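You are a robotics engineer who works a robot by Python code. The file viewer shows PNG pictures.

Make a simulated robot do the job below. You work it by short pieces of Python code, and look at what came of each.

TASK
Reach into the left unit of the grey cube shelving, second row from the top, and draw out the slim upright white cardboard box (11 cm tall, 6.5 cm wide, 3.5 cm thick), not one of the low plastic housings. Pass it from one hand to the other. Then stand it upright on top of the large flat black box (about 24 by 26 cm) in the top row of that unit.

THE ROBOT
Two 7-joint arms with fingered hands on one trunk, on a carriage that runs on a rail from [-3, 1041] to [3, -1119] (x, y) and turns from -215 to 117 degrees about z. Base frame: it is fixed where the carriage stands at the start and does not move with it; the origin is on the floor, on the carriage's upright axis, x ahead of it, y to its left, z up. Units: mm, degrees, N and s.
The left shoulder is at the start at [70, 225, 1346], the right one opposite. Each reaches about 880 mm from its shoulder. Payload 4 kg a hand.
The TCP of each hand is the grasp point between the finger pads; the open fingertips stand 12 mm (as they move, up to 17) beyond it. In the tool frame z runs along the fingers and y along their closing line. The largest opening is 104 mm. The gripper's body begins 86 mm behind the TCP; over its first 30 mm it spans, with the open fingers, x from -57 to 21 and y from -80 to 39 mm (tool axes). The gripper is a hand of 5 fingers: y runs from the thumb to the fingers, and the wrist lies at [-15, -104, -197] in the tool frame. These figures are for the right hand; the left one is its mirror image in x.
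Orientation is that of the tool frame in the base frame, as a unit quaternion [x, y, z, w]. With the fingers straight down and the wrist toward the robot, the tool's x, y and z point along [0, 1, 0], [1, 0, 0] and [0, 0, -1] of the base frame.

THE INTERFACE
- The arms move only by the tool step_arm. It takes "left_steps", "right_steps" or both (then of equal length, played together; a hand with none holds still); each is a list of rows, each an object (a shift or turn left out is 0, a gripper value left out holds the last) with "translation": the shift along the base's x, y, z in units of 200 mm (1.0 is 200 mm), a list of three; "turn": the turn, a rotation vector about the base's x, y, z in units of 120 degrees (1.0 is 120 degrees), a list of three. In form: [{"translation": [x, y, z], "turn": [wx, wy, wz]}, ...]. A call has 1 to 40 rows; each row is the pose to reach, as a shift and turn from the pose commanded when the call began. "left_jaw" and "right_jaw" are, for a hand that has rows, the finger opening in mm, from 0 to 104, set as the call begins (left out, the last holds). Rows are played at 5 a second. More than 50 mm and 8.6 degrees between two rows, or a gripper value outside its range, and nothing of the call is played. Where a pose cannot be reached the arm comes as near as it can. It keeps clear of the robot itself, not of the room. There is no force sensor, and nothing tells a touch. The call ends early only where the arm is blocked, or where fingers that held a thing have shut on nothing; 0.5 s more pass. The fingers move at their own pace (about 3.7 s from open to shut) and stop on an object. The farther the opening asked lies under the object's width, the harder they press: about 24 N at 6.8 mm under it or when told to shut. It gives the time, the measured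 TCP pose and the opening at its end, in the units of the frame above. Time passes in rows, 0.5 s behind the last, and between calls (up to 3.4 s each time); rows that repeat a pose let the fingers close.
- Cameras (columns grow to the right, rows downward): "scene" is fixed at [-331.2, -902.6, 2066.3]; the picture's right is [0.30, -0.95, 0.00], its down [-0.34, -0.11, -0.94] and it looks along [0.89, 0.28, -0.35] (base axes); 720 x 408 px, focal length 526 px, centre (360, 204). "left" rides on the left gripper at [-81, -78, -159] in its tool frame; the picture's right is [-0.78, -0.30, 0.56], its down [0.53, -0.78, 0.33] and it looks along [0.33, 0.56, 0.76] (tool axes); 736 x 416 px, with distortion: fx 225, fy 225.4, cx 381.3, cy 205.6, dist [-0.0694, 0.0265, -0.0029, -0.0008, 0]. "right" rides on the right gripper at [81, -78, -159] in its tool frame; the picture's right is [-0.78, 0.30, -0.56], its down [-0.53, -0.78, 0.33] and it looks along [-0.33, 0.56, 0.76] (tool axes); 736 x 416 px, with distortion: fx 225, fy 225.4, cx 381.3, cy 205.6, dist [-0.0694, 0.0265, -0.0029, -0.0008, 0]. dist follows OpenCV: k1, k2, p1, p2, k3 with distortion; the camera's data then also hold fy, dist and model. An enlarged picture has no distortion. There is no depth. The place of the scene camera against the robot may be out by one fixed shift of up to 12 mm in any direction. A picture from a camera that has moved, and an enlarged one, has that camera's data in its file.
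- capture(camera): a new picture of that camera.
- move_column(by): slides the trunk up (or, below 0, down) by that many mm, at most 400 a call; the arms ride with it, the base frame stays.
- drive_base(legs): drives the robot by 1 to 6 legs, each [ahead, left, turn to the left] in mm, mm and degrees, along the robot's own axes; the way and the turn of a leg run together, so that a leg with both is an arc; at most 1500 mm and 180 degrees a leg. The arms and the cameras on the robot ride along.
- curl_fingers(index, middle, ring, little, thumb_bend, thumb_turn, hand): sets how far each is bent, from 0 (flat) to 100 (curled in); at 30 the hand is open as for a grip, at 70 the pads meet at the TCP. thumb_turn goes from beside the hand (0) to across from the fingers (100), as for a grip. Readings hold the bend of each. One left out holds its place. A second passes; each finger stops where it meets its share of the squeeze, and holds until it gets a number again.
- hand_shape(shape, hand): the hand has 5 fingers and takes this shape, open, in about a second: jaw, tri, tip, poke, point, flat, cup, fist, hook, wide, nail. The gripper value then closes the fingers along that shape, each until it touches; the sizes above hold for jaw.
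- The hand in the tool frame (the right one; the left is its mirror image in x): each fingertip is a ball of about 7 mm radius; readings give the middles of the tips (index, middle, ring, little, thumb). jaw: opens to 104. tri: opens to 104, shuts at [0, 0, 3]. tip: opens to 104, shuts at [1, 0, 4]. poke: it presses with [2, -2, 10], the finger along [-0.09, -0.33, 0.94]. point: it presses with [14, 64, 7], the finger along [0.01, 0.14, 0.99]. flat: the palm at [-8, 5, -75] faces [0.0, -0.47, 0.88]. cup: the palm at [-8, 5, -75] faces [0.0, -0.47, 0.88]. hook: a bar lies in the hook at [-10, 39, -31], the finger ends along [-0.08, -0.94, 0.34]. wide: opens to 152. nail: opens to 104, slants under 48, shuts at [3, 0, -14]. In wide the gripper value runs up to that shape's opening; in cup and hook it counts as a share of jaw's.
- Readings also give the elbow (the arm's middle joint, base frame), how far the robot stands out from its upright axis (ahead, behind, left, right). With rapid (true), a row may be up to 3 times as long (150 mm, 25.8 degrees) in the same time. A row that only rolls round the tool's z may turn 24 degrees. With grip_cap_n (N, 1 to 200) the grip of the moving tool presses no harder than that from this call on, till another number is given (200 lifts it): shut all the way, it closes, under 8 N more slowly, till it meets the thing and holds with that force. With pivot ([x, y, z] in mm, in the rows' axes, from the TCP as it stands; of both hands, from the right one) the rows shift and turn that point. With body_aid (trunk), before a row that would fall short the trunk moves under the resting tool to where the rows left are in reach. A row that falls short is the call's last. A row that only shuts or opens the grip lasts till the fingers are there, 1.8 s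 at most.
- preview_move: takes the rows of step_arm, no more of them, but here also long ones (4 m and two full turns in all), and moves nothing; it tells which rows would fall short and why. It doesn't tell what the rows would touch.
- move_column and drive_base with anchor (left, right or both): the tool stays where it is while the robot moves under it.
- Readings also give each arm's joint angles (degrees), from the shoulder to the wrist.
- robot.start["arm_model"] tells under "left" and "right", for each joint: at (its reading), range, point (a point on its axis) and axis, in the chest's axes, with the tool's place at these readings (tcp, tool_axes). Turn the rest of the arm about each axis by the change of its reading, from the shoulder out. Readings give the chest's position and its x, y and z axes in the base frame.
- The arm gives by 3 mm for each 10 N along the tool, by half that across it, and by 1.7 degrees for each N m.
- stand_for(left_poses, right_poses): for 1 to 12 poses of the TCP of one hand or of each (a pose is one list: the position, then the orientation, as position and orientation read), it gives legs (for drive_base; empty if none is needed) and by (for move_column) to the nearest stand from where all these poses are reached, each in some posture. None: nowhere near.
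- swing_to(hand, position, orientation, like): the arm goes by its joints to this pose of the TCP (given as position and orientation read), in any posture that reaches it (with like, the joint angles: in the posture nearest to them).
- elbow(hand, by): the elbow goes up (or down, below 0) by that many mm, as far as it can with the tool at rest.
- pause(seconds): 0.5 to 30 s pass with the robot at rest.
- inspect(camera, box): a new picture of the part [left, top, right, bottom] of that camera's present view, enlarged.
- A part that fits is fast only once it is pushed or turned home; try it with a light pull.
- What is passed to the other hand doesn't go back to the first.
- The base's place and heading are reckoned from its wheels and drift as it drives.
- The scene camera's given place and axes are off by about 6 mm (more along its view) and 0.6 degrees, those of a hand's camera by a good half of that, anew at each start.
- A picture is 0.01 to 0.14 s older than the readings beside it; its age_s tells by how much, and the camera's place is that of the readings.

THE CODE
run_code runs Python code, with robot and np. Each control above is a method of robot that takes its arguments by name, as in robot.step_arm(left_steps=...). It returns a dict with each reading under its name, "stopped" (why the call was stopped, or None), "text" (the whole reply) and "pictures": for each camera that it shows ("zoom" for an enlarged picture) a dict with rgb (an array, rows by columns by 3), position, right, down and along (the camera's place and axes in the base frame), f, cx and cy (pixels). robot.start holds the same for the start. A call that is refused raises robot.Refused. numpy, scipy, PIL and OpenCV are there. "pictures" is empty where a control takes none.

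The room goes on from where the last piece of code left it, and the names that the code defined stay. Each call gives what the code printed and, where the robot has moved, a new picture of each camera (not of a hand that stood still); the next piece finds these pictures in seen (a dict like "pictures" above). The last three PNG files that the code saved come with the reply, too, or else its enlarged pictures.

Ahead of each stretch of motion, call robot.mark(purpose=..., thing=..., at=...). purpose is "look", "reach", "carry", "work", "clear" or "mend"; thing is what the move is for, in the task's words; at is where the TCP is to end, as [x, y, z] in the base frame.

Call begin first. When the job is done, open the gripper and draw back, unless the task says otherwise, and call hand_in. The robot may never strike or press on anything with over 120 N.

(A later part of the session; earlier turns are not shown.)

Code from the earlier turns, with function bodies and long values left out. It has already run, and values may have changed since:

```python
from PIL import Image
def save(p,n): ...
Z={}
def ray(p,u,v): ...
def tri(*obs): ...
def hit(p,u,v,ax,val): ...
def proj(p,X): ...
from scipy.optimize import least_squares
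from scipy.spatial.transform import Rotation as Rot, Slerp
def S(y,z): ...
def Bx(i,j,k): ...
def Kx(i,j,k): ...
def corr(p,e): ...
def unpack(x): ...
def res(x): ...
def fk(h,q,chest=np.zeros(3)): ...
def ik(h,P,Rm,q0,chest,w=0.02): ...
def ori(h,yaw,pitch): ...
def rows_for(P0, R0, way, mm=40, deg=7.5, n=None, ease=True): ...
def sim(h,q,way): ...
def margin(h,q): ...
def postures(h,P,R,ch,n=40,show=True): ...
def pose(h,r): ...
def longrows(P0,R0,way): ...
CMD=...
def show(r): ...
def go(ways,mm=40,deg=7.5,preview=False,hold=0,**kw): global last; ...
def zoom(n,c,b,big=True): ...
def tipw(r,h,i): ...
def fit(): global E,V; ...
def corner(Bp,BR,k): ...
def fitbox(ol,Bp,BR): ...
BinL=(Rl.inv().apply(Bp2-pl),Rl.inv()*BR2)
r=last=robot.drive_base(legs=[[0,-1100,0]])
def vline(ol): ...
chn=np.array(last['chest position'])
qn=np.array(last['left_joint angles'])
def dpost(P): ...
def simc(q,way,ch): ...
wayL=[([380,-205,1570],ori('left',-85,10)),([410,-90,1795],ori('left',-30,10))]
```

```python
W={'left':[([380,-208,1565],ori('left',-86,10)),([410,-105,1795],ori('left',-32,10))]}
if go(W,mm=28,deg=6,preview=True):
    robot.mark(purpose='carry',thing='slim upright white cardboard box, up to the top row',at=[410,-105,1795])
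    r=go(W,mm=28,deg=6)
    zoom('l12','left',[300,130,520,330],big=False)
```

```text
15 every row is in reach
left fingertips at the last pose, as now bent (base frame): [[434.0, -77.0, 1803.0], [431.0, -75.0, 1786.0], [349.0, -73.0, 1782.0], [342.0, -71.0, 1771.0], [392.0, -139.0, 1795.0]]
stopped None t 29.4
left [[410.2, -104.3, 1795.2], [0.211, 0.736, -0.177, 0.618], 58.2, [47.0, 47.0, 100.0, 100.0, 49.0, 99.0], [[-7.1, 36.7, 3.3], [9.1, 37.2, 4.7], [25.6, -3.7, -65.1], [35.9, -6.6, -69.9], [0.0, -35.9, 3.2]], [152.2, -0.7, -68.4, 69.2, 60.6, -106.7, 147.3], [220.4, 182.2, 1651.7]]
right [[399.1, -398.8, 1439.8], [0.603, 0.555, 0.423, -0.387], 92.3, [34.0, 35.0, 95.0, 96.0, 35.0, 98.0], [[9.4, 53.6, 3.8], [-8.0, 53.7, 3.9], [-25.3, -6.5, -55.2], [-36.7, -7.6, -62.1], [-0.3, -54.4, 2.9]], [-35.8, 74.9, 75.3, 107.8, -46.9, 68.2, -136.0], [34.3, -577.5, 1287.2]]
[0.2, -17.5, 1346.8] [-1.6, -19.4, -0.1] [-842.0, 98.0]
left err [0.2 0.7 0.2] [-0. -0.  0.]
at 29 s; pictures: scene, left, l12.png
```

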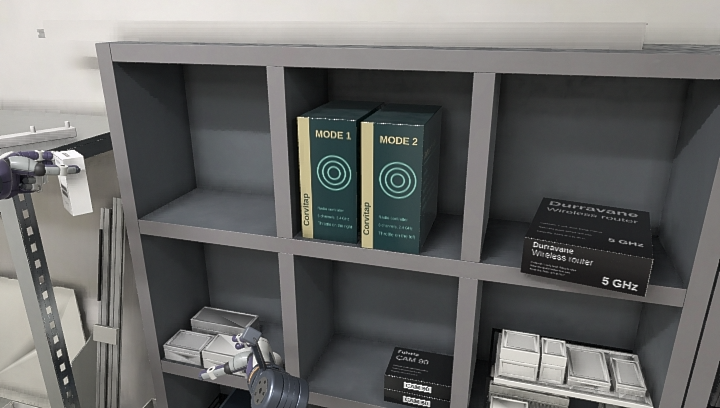

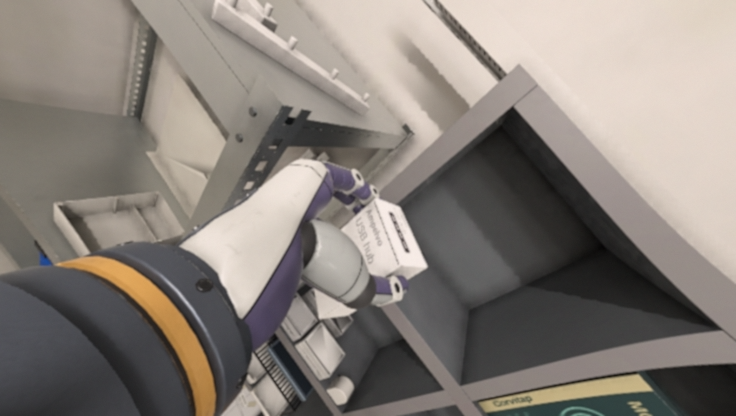

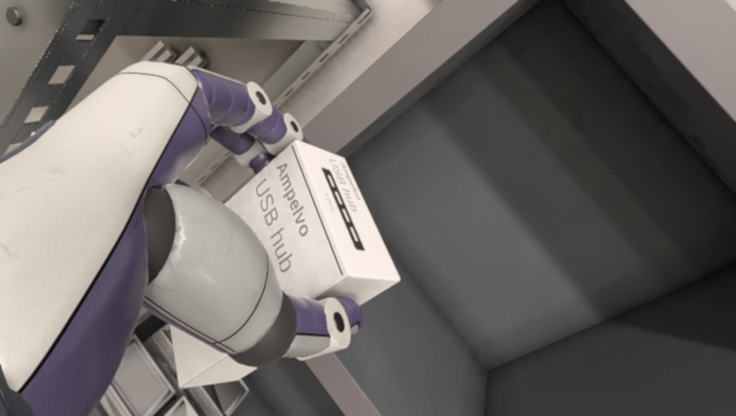

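```python
robot.mark(purpose='carry',thing='slim upright white cardboard box, onto the large flat black box',at=[670,-1047,1770])
before=last
r=last=robot.drive_base(legs=[[0,-1070,0]]);show(r)
zoom('l13','left',[200,60,620,400]);zoom('s13','scene',[470,100,720,330])
```

```text
stopped None t 35.4
left [[413.2, -1180.2, 1795.1], [0.215, 0.735, -0.181, 0.617], 57.6, [47.0, 47.0, 100.0, 100.0, 49.0, 100.0], [[-8.6, 36.6, 4.6], [9.1, 37.2, 4.7], [25.6, -3.7, -65.1], [35.9, -6.6, -69.9], [0.0, -35.9, 3.2]], [152.1, -0.7, -68.3, 69.2, 60.6, -106.7, 147.3], [221.6, -886.8, 1651.2]]
right [[398.6, -1474.8, 1439.3], [0.604, 0.551, 0.426, -0.387], 92.3, [34.0, 35.0, 95.0, 96.0, 35.0, 98.0], [[9.4, 53.6, 3.8], [-8.0, 53.7, 3.9], [-25.3, -6.5, -55.2], [-36.7, -7.6, -62.1], [-0.3, -54.4, 2.9]], [-35.8, 74.9, 75.3, 107.8, -46.9, 68.2, -136.0], [30.0, -1647.0, 1289.1]]
[1.3, -1090.9, 1346.4] [5.5, -1091.9, -0.4] [-842.0, 98.0]
at 35 s; pictures: scene, right, left, l13.png, s13.png
```

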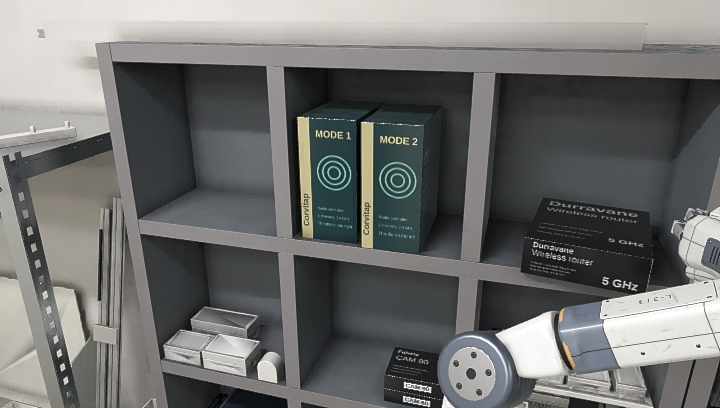

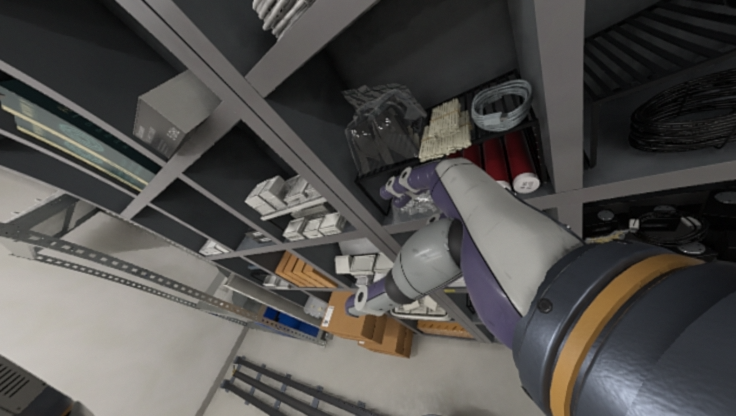

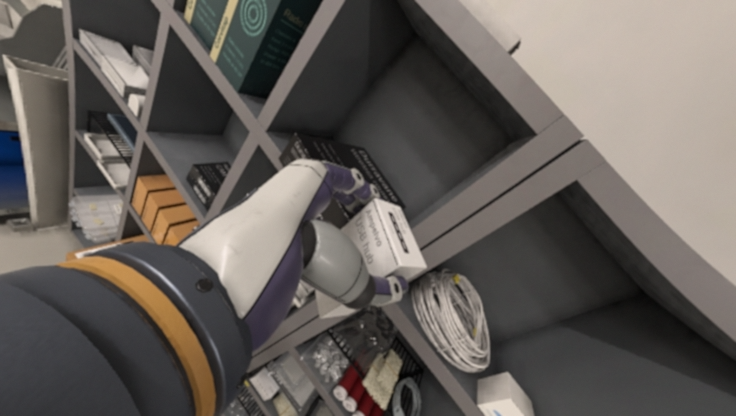

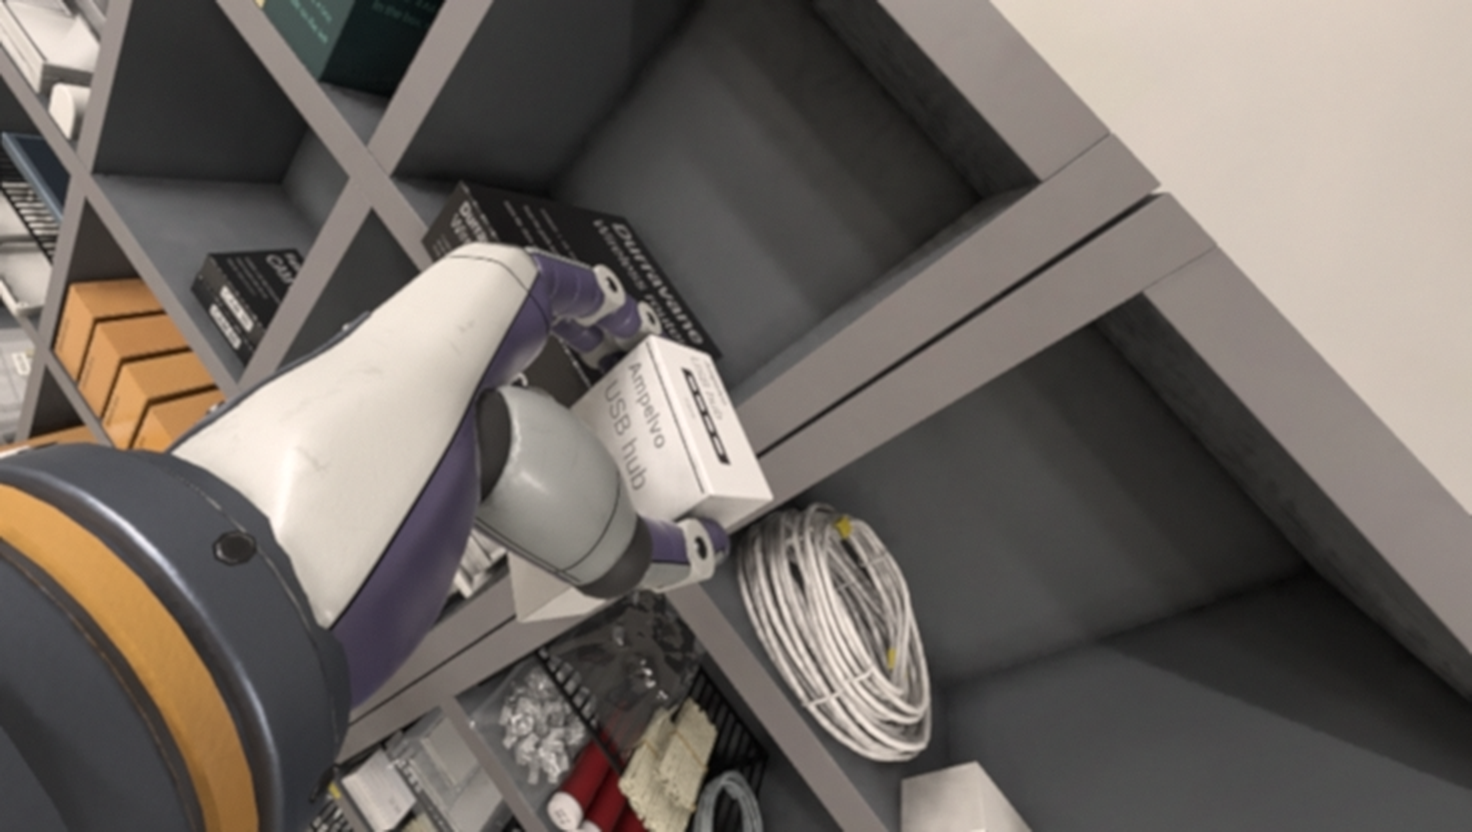

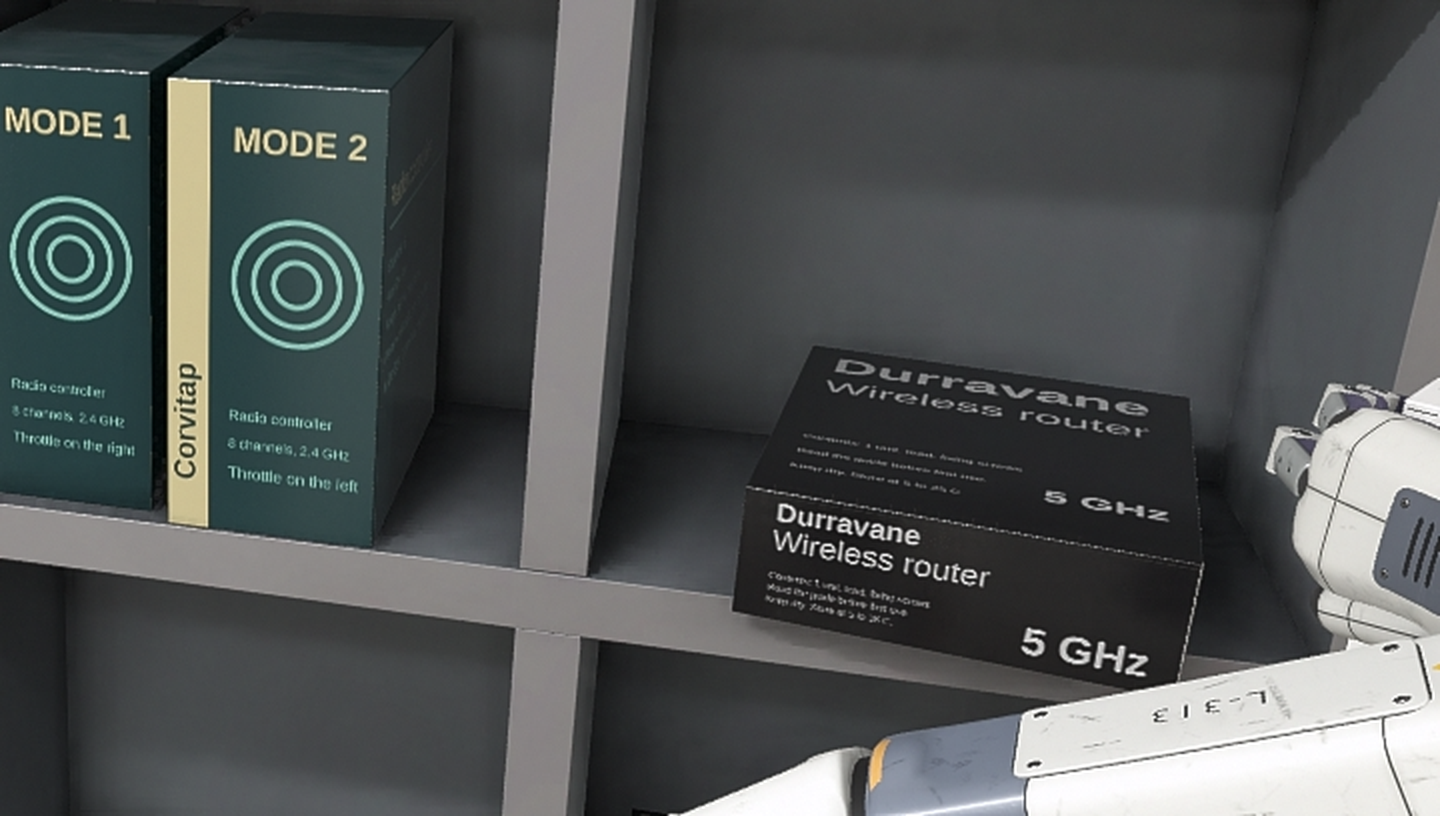

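```python
for h in ('left','right'): CMD[h]=pose(h,last)
ol=[(367,146,S('y2l','z1f')),(390,176,S('y2r','z1f')),(350,177,S('y2l','z2c')),(372,206,S('y2r','z2c')),(1041,182,S('yR','z1c')),(461,181,Kx(-1,1,1)),(422,241,Kx(-1,1,0)),(624,217,Kx(1,1,1)),(722,355,Kx(1,-1,1)),(91,174,S('y1r','z2f'))]
pc=corr(Z['l13'],E['left'])
s_=least_squares(lambda x:np.concatenate([proj(pc,f(V)+x)-[u/2,v/2] for u,v,f in ol]),np.zeros(3));print('shift',s_.x,s_.fun)
pk=corr(Z['k'],E['scene'])
print(tri((pc,461/2,181/2),(pk,155,167)),tri((pc,624/2,217/2),(pk,210,51)),tri((pc,722/2,355/2),(pk,519,93)),Kx(-1,1,1)(V),Kx(1,1,1)(V),Kx(1,-1,1)(V))
R0=ori('left',-12,10);up=(R0*BinL[1]).apply([0,0,1]);Rp=Rot.from_rotvec(np.cross(up,[0,0,1]))*R0
print(up*100,Rp.apply(BinL[0]))
W={'left':[([500,-1075,1795],ori('left',-17,10)),([668,-1046,1783],Rp)]}
go(W,mm=28,deg=5,preview=True)
print(robot.preview_move(left_steps=longrows(*CMD['left'],W['left']+[([668,-1046,1768],Rp),([500,-1020,1785],Rp)]))['text'])
ch=np.array(last['chest position']);q=sim('left',np.array(last['left_joint angles']),W['left'])
```

```text
shift [ 4.5  0.4 -1.4] [ 0.1  0.7 -0.2  0.2  0.4  0.1  0.3 -0.3 -0.6  0.1  0.4  0.1 -0.2 -0.1  0.5 -0.5  1.1 -0.5 -1.6  0.1]
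(array([ 588. , -927.4, 1680.6]), array([0.3, 0.3])) (array([ 820.5, -962.9, 1680. ]), array([0.5, 0.5])) (array([  780.6, -1164. ,  1683.5]), array([1., 1.])) [ 585.1 -927.3 1681.9] [ 818.  -962.7 1681.9] [  787.2 -1165.2  1681.9]
[  1.    1.7 100. ] [  3.   -2.4 -88.3]
14 every row is in reach
left fingertips at the last pose, as now bent (base frame): [[679.0, -1011.0, 1792.0], [676.0, -1010.0, 1775.0], [599.0, -1035.0, 1770.0], [592.0, -1036.0, 1759.0], [662.0, -1083.0, 1782.0]]
every row is in reach
left fingertips at the last pose, as now bent (base frame): [[511.0, -985.0, 1794.0], [508.0, -984.0, 1777.0], [431.0, -1009.0, 1772.0], [424.0, -1010.0, 1761.0], [494.0, -1057.0, 1784.0]]
left 0 [  417.1 -1165.9  1795.1] [ 151.8    0.5  -68.9   70.    60.3 -107.2  147.2] 0.0 elb [ 225.8 -881.9 1649.5]
left 4 [  500.6 -1074.8  1795. ] [ 148.3    5.7  -77.4   67.4   54.2 -107.2  144.4] 0.0 elb [ 246.4 -851.8 1638.2]
left 8 [  626.5 -1047.7  1786.9] [140.9   0.6 -84.2  48.6  47.4 -92.7 138.9] 0.0 elb [ 284.2 -882.1 1611.7]
left 10 [  668. -1046.  1783.] [138.5  -4.8 -85.8  36.   45.9 -86.  135.7] 0.0 elb [ 293.6 -914.1 1599.8]
at 35 s; pictures: scene
```

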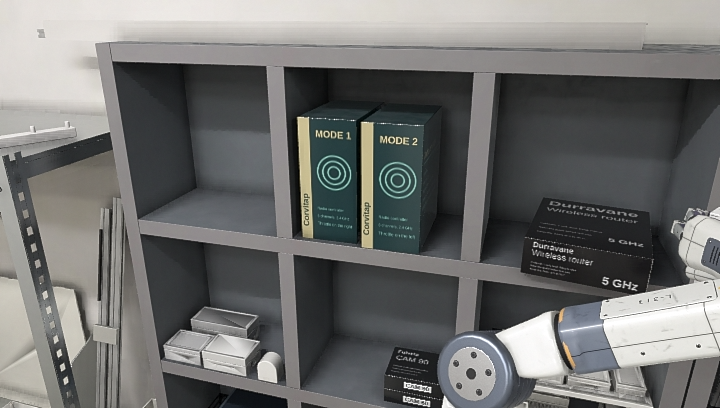

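```python
W={'left':[([500,-1075,1795],ori('left',-17,10)),([630,-1047,1790],Rp),([670,-1044,1780],Rp)]}
if go(W,mm=26,deg=5,preview=True):
    r=go(W,mm=26,deg=5)
    zoom('l14','left',[160,60,580,400]);zoom('l15','left',[300,130,520,330]);zoom('s14','scene',[500,130,720,300])
```

```text
15 every row is in reach
left fingertips at the last pose, as now bent (base frame): [[681.0, -1009.0, 1789.0], [678.0, -1008.0, 1772.0], [601.0, -1033.0, 1767.0], [594.0, -1034.0, 1756.0], [664.0, -1081.0, 1779.0]]
stopped None t 38.9
left [[669.2, -1046.2, 1780.7], [0.084, 0.759, -0.06, 0.643], 57.6, [47.0, 47.0, 100.0, 100.0, 49.0, 99.0], [[-7.8, 36.9, 4.3], [8.4, 36.8, 3.9], [25.6, -3.7, -65.1], [35.9, -6.6, -69.9], [-0.2, -36.6, 2.5]], [138.3, -3.1, -85.8, 39.0, 45.3, -87.2, 137.0], [298.2, -906.0, 1599.5]]
right [[399.0, -1473.0, 1439.8], [0.605, 0.552, 0.426, -0.386], 92.3, [34.0, 35.0, 95.0, 96.0, 35.0, 98.0], [[9.4, 53.6, 3.8], [-8.0, 53.7, 3.9], [-25.3, -6.5, -55.2], [-36.7, -7.6, -62.1], [-0.3, -54.4, 2.9]], [-35.8, 74.9, 75.3, 107.8, -46.9, 68.2, -136.0], [30.0, -1647.0, 1289.1]]
[3.8, -1090.0, 1345.9] [5.5, -1091.9, -0.4] [-842.0, 98.0]
left err [-0.8 -2.2  0.7] [-0.1 -0.1  0.2]
at 39 s; pictures: scene, left, l14.png, l15.png, s14.png
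```

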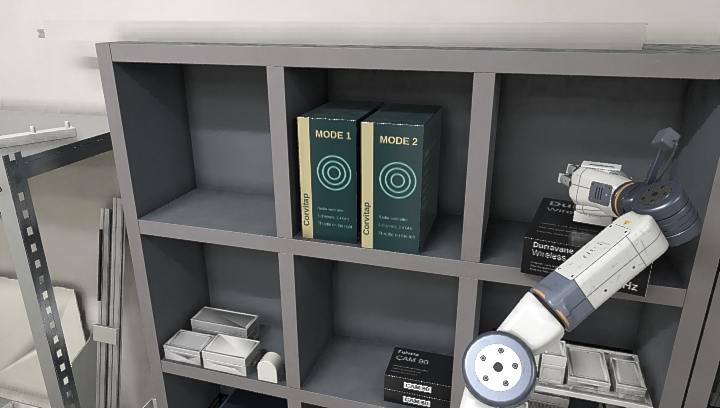

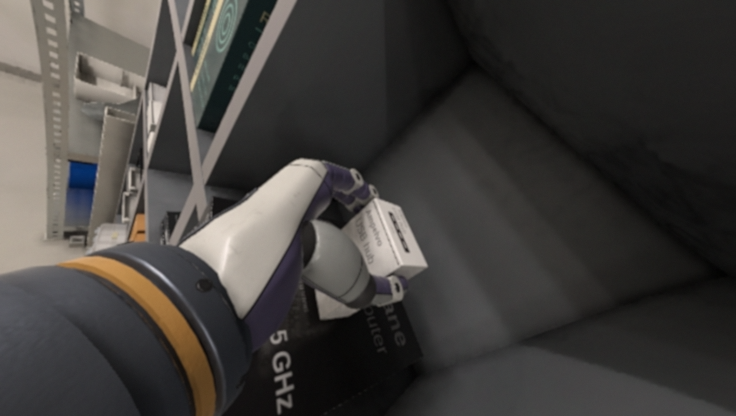

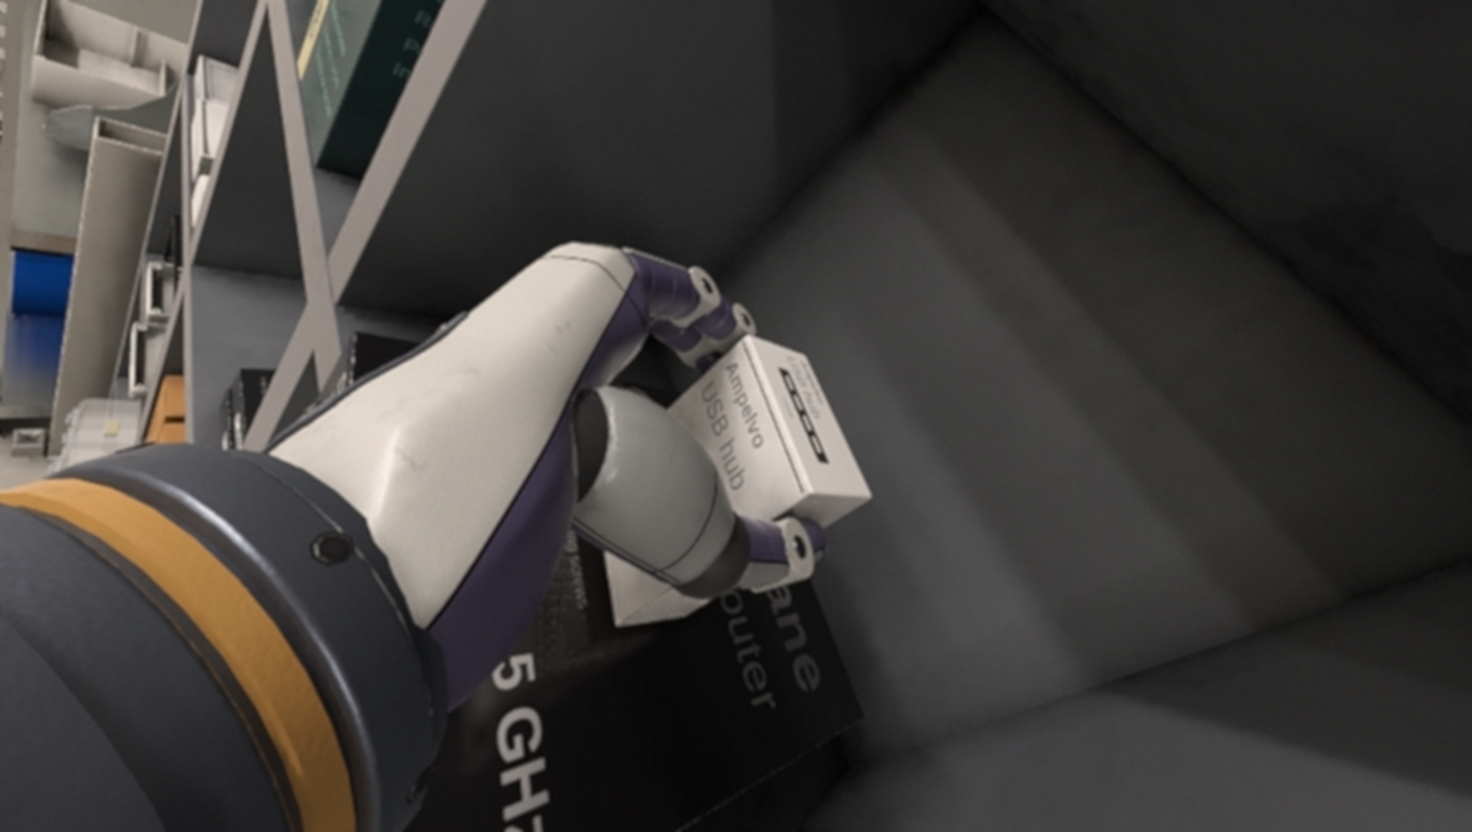

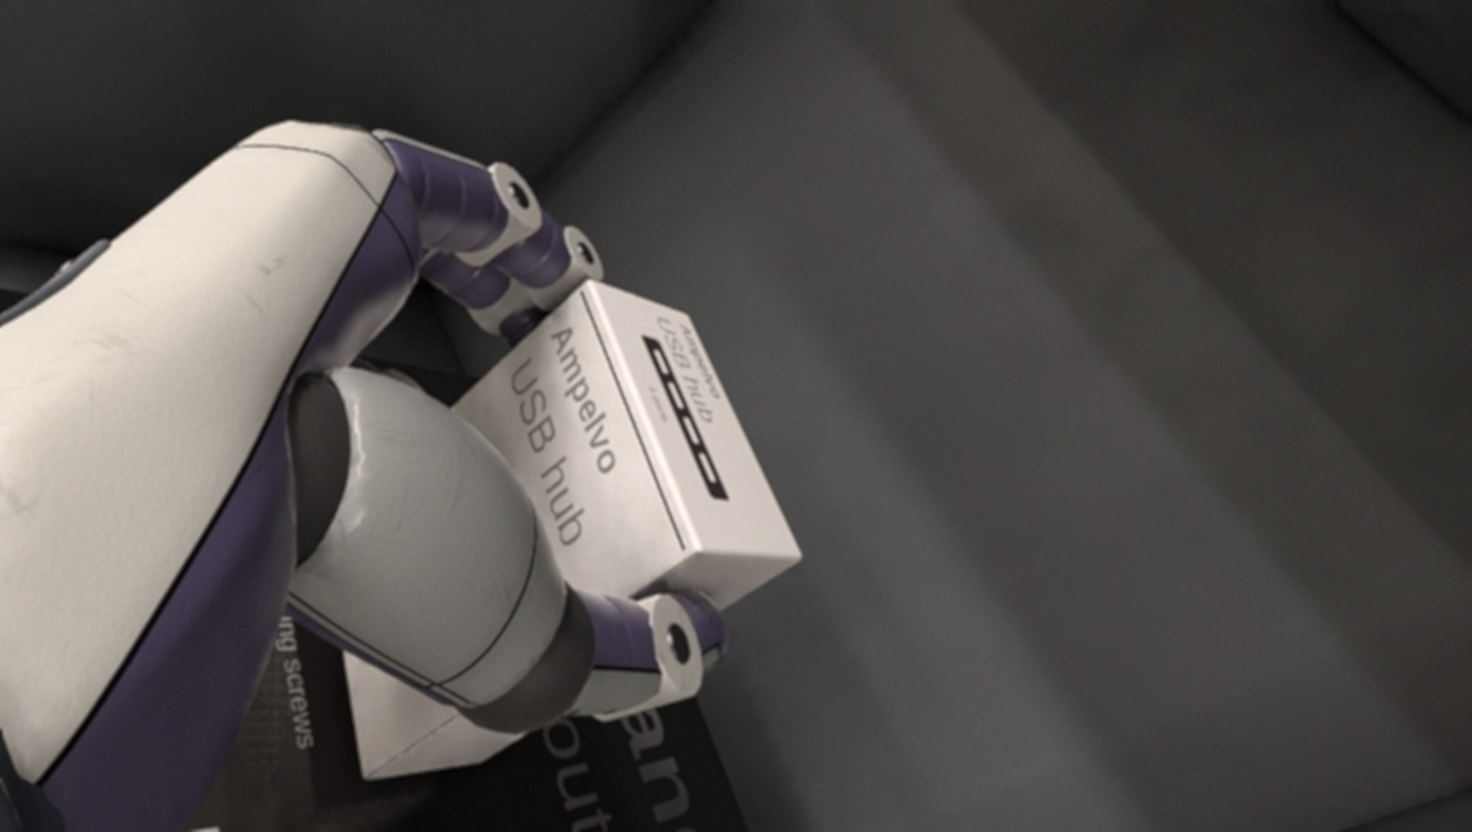

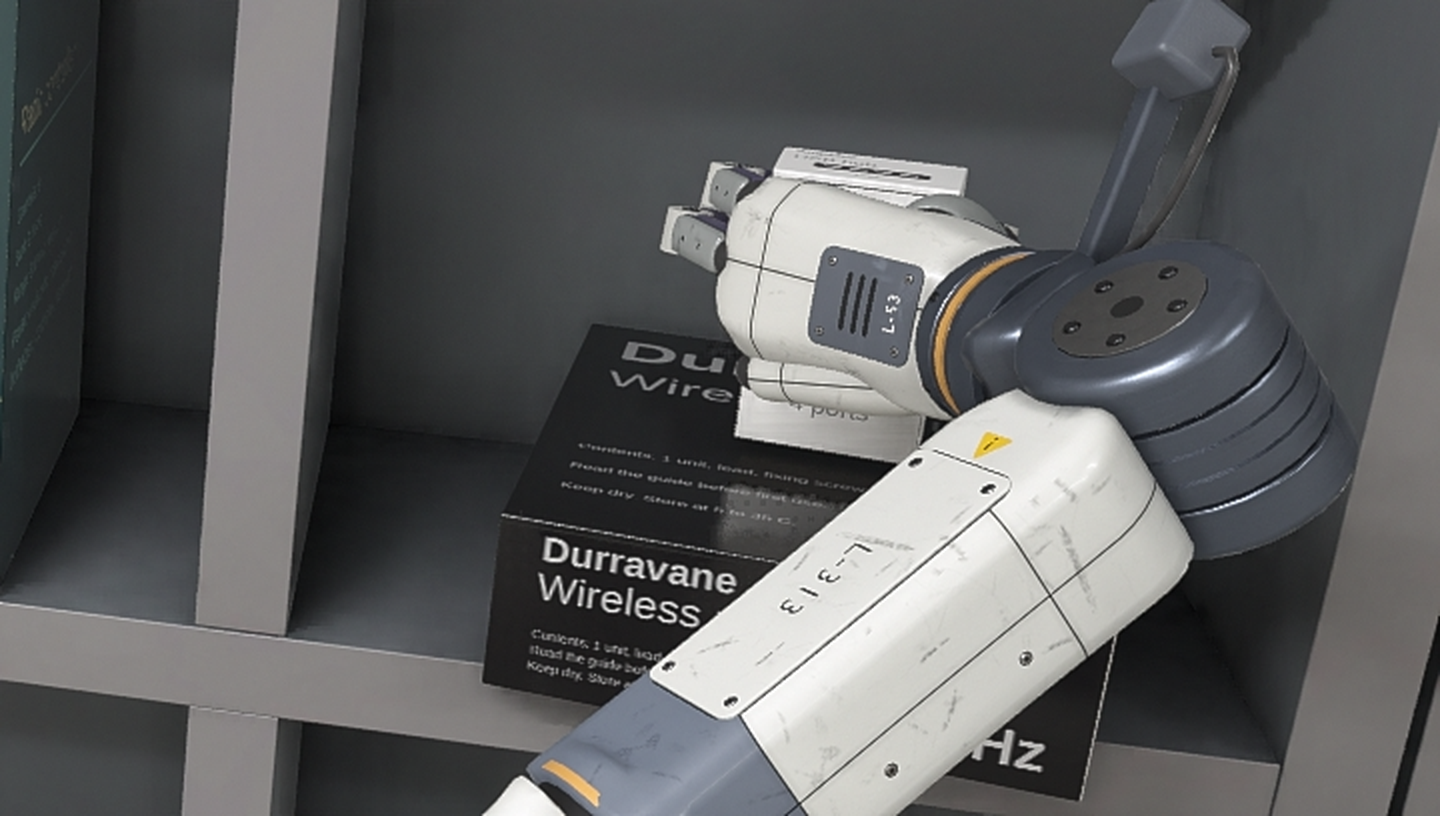

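```python
p,R=pose('left',last);Bp3=p+R.apply(BinL[0]);BR3=R*BinL[1];print(Bp3,BR3.as_euler('xyz',degrees=True))
ps=corr(Z['s14'],E['scene'])
for k in [(1,-1,0),(-1,-1,1),(-1,1,1)]: print(k,corner(Bp3,BR3,k),2*proj(ps,corner(Bp3,BR3,k)))
x=corner(Bp3,BR3,(1,-1,0))[0]-4
print(hit(ps,735/2,437/2,0,x),hit(ps,727/2,483/2,0,x))
pc2=corr(Z['l14'],E['left'])
print(tri((pc2,863/2,716/2),(pc,722/2,355/2)),tri((pc2,355/2,332/2),(pc,461/2,181/2)),tri((pc2,335/2,303/2),(pc,390/2,176/2)))
fitbox([('left','l15',590,280,(1,-1,1)),('left','l15',688,314,(-1,-1,1)),('left','l15',803,558,(-1,1,1)),('left','l15',696,552,(1,1,1)),('left','l15',364,780,(1,1,0))],Bp3,BR3)
zoom('s15','scene',[540,195,640,260])
```

```text
[  672.3 -1048.7  1692.4] [  0.1   0.1 167.9]
(1, -1, 0) [  662.3 -1013.5  1692.3] [738.4 439. ]
(-1, -1, 1) [  695.8 -1020.5  1801.2] [791.2 149.1]
(-1, 1, 1) [  682.2 -1083.7  1801.3] [975.2 171.5]
[  658.3 -1011.7  1694.5] [  658.3 -1011.3  1674.9]
(array([  788.8, -1164.1,  1679. ]), array([0., 0.])) (array([ 586. , -928.3, 1682.5]), array([0.7, 0.7])) (array([ 604.1, -853.1, 1614.6]), array([1.5, 1.5]))
box [  676.2 -1045.9  1691.6] [  0.1   1.  167.5] top [  674.4 -1045.2  1800.5] res [-0.6 -0.8 -0.   0.5 -0.4  0.9  0.6 -0.4  0.4 -0.2]
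at 39 s; pictures: s15.png
```

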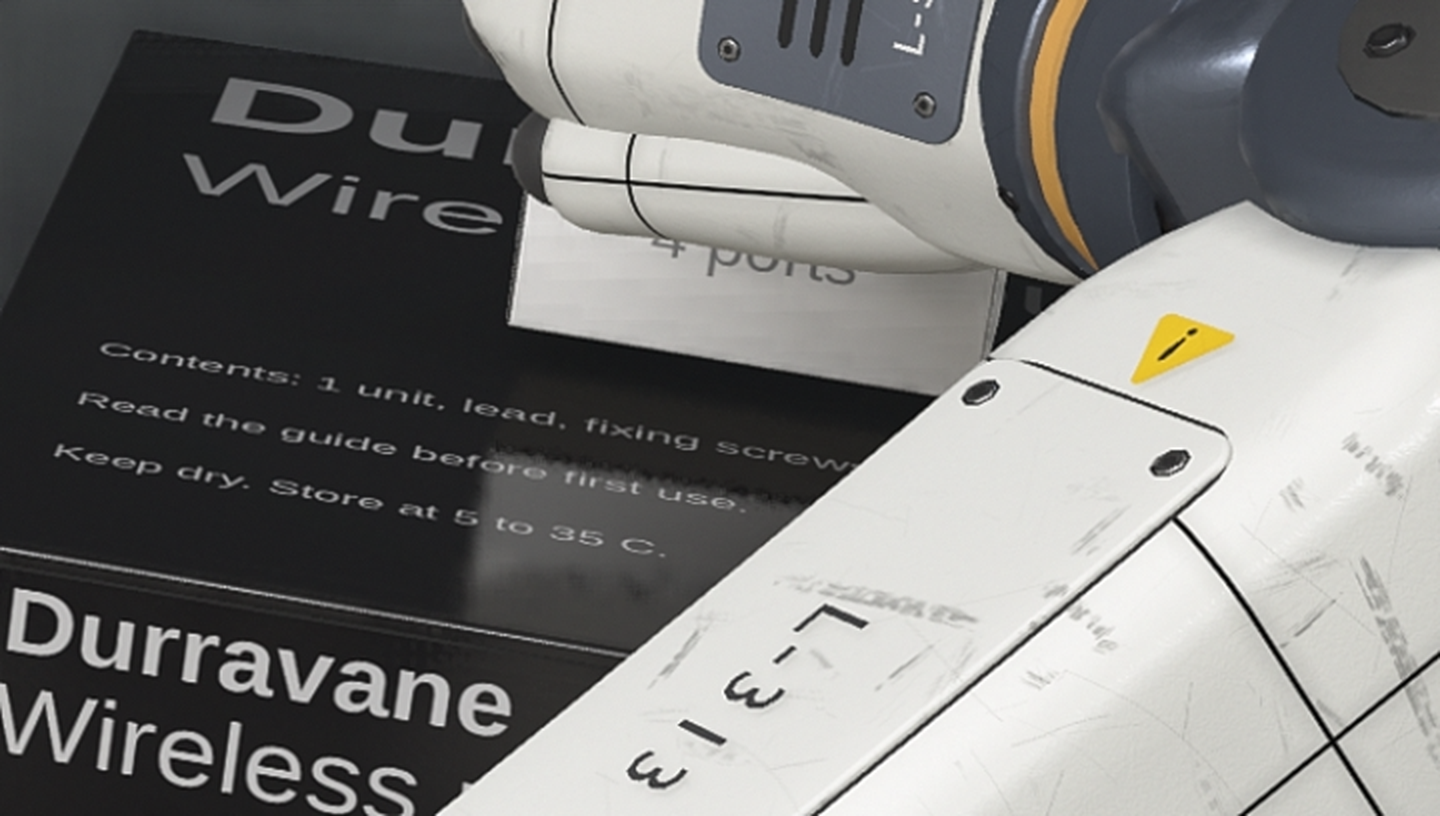

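```python
W={'left':[([670,-1044,1768.5],Rp)]}
r=go(W,mm=5)
zoom('l16','left',[300,130,520,330]);zoom('s16','scene',[540,195,640,260])
```

```text
stopped None t 40.2
left [[668.7, -1043.0, 1769.6], [0.084, 0.758, -0.06, 0.644], 57.5, [47.0, 47.0, 100.0, 100.0, 49.0, 99.0], [[-9.1, 37.4, 4.4], [8.4, 36.8, 3.9], [25.6, -3.7, -65.1], [35.9, -6.6, -69.9], [-0.2, -36.6, 2.5]], [137.4, -1.2, -85.9, 43.4, 44.8, -88.6, 139.2], [304.8, -895.7, 1600.3]]
right [[398.8, -1472.6, 1440.0], [0.604, 0.552, 0.426, -0.385], 92.3, [34.0, 35.0, 95.0, 96.0, 35.0, 98.0], [[9.4, 53.6, 3.8], [-8.0, 53.7, 3.9], [-25.3, -6.5, -55.2], [-36.7, -7.6, -62.1], [-0.3, -54.4, 2.9]], [-35.8, 74.9, 75.3, 107.8, -46.9, 68.2, -136.0], [30.0, -1647.0, 1289.1]]
[3.5, -1089.7, 1345.9] [5.5, -1091.9, -0.4] [-842.0, 98.0]
left err [-1.3  1.   1.1] [-0.1 -0.2  0.2]
at 40 s; pictures: scene, left, l16.png, s16.png
```

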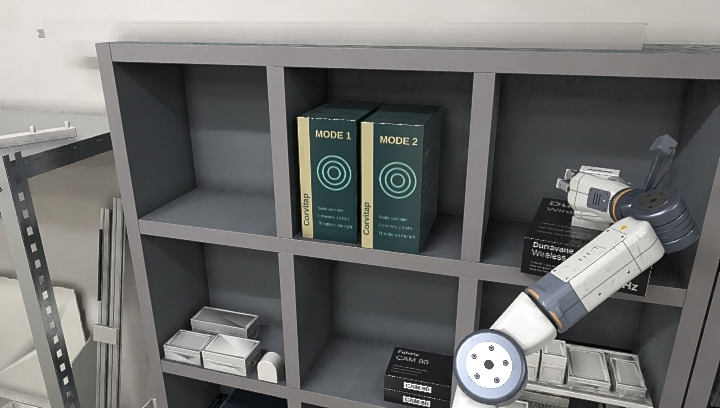

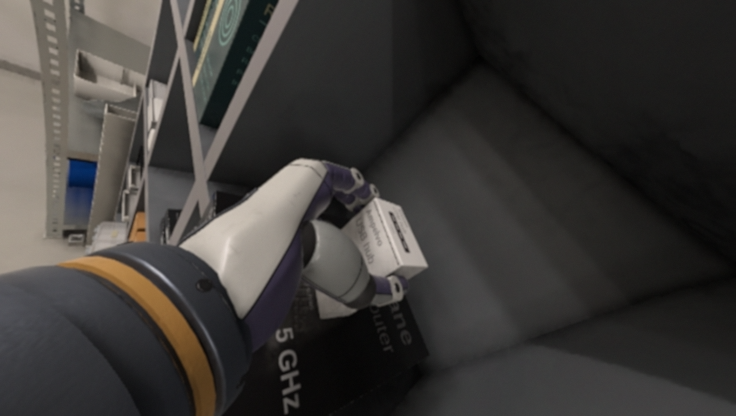

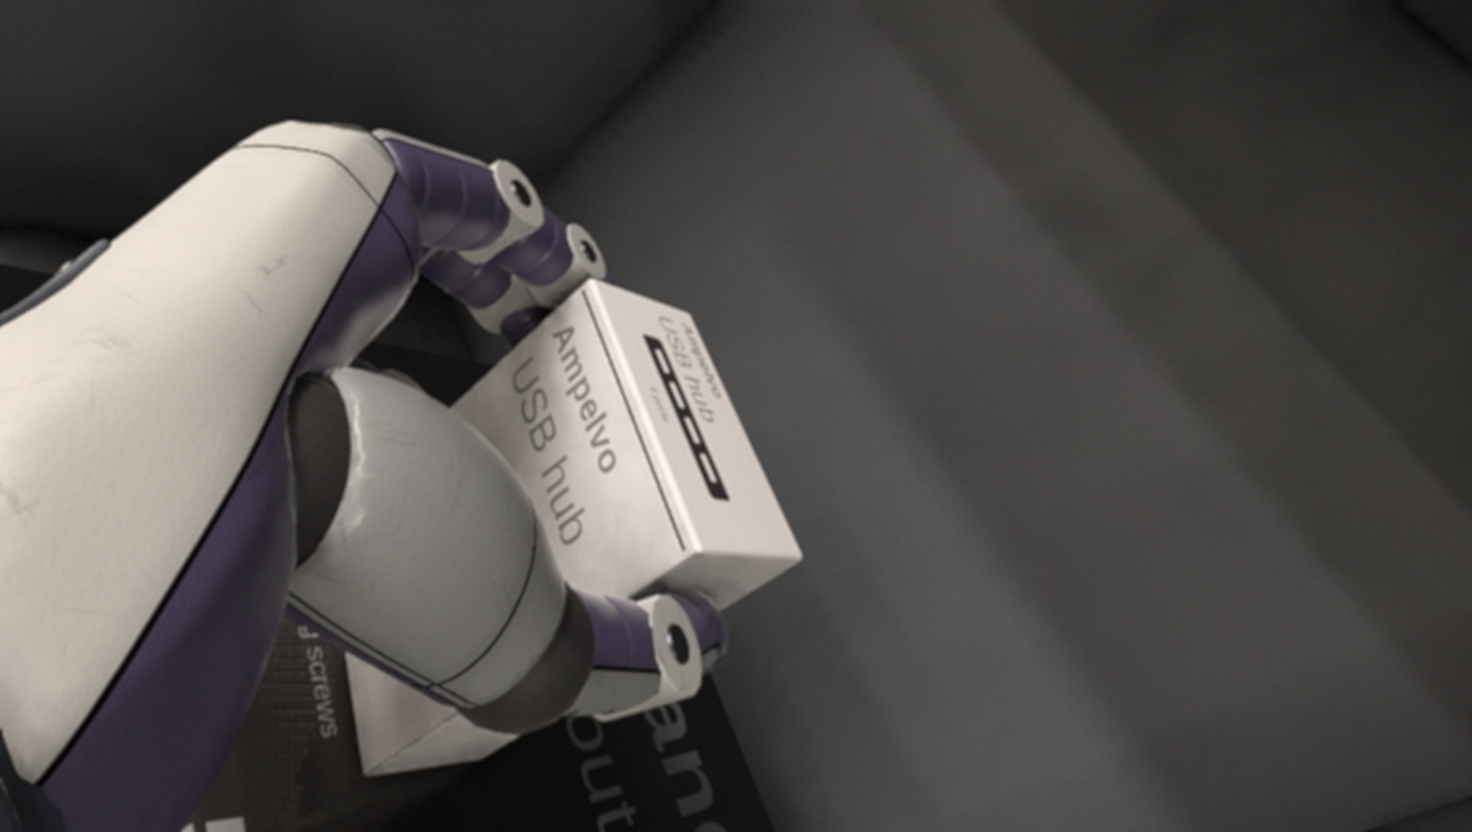

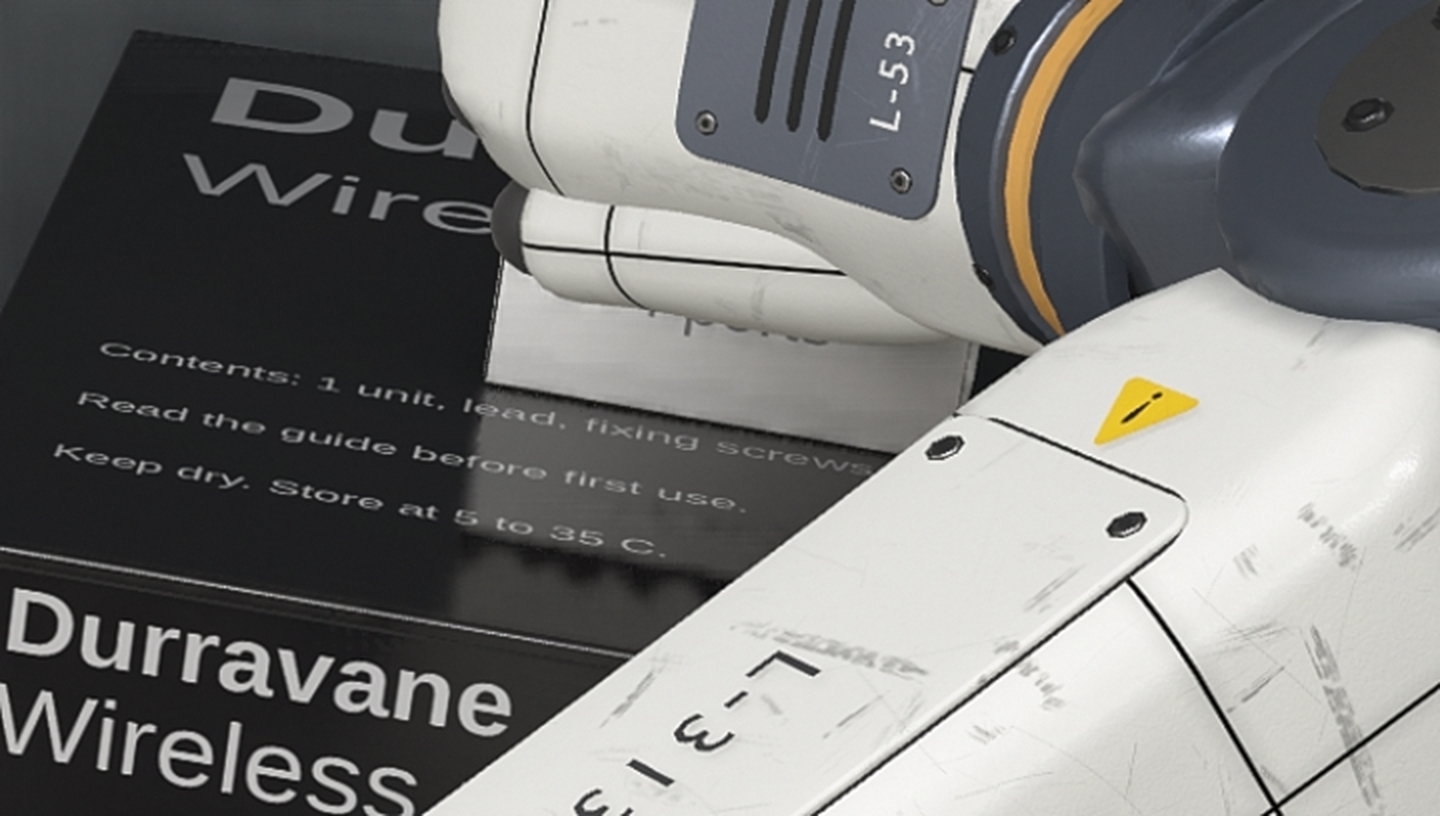

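```python
W={'left':[([620,-1033.4,1773],Rp),([470,-1002,1770],Rp)]}
if go(W,mm=26,preview=True):
    robot.mark(purpose='clear',thing='slim upright white cardboard box',at=[470,-1002,1770])
    r=robot.step_arm(left_steps=[{}],left_jaw=98);print(r['left_finger_gap'],r['stopped'])
    if r['left_finger_gap']>85: r=go(W,mm=26)
    zoom('l17','left',[280,130,560,360]);zoom('s17','scene',[480,130,720,310]);zoom('r17','right',[60,0,300,190])
```

```text
11 every row is in reach
left fingertips at the last pose, as now bent (base frame): [[481.0, -967.0, 1779.0], [478.0, -966.0, 1763.0], [401.0, -991.0, 1757.0], [394.0, -992.0, 1746.0], [464.0, -1039.0, 1770.0]]
95.1 None
stopped None t 44.5
left [[466.9, -1000.5, 1769.3], [0.084, 0.758, -0.06, 0.644], 95.1, [32.0, 32.0, 95.0, 96.0, 35.0, 98.0], [[-8.8, 56.2, 4.4], [9.5, 56.0, 3.7], [24.9, -7.0, -54.7], [36.4, -8.4, -62.2], [-0.7, -56.7, 1.5]], [149.6, 17.7, -78.5, 84.9, 56.1, -115.2, 148.6], [239.1, -780.1, 1630.1]]
right [[398.7, -1472.8, 1440.0], [0.604, 0.552, 0.426, -0.385], 92.3, [34.0, 35.0, 95.0, 96.0, 35.0, 98.0], [[9.4, 53.6, 3.8], [-8.0, 53.7, 3.9], [-25.3, -6.5, -55.2], [-36.7, -7.6, -62.1], [-0.3, -54.4, 2.9]], [-35.8, 74.9, 75.4, 107.8, -46.9, 68.2, -135.9], [32.6, -1650.1, 1287.3]]
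[2.5, -1089.8, 1344.9] [5.4, -1091.9, -0.4] [-842.0, 98.0]
left err [-3.1  1.5 -0.7] [-0.1 -0.2  0.2]
at 45 s; pictures: scene, left, l17.png, s17.png, r17.png
```

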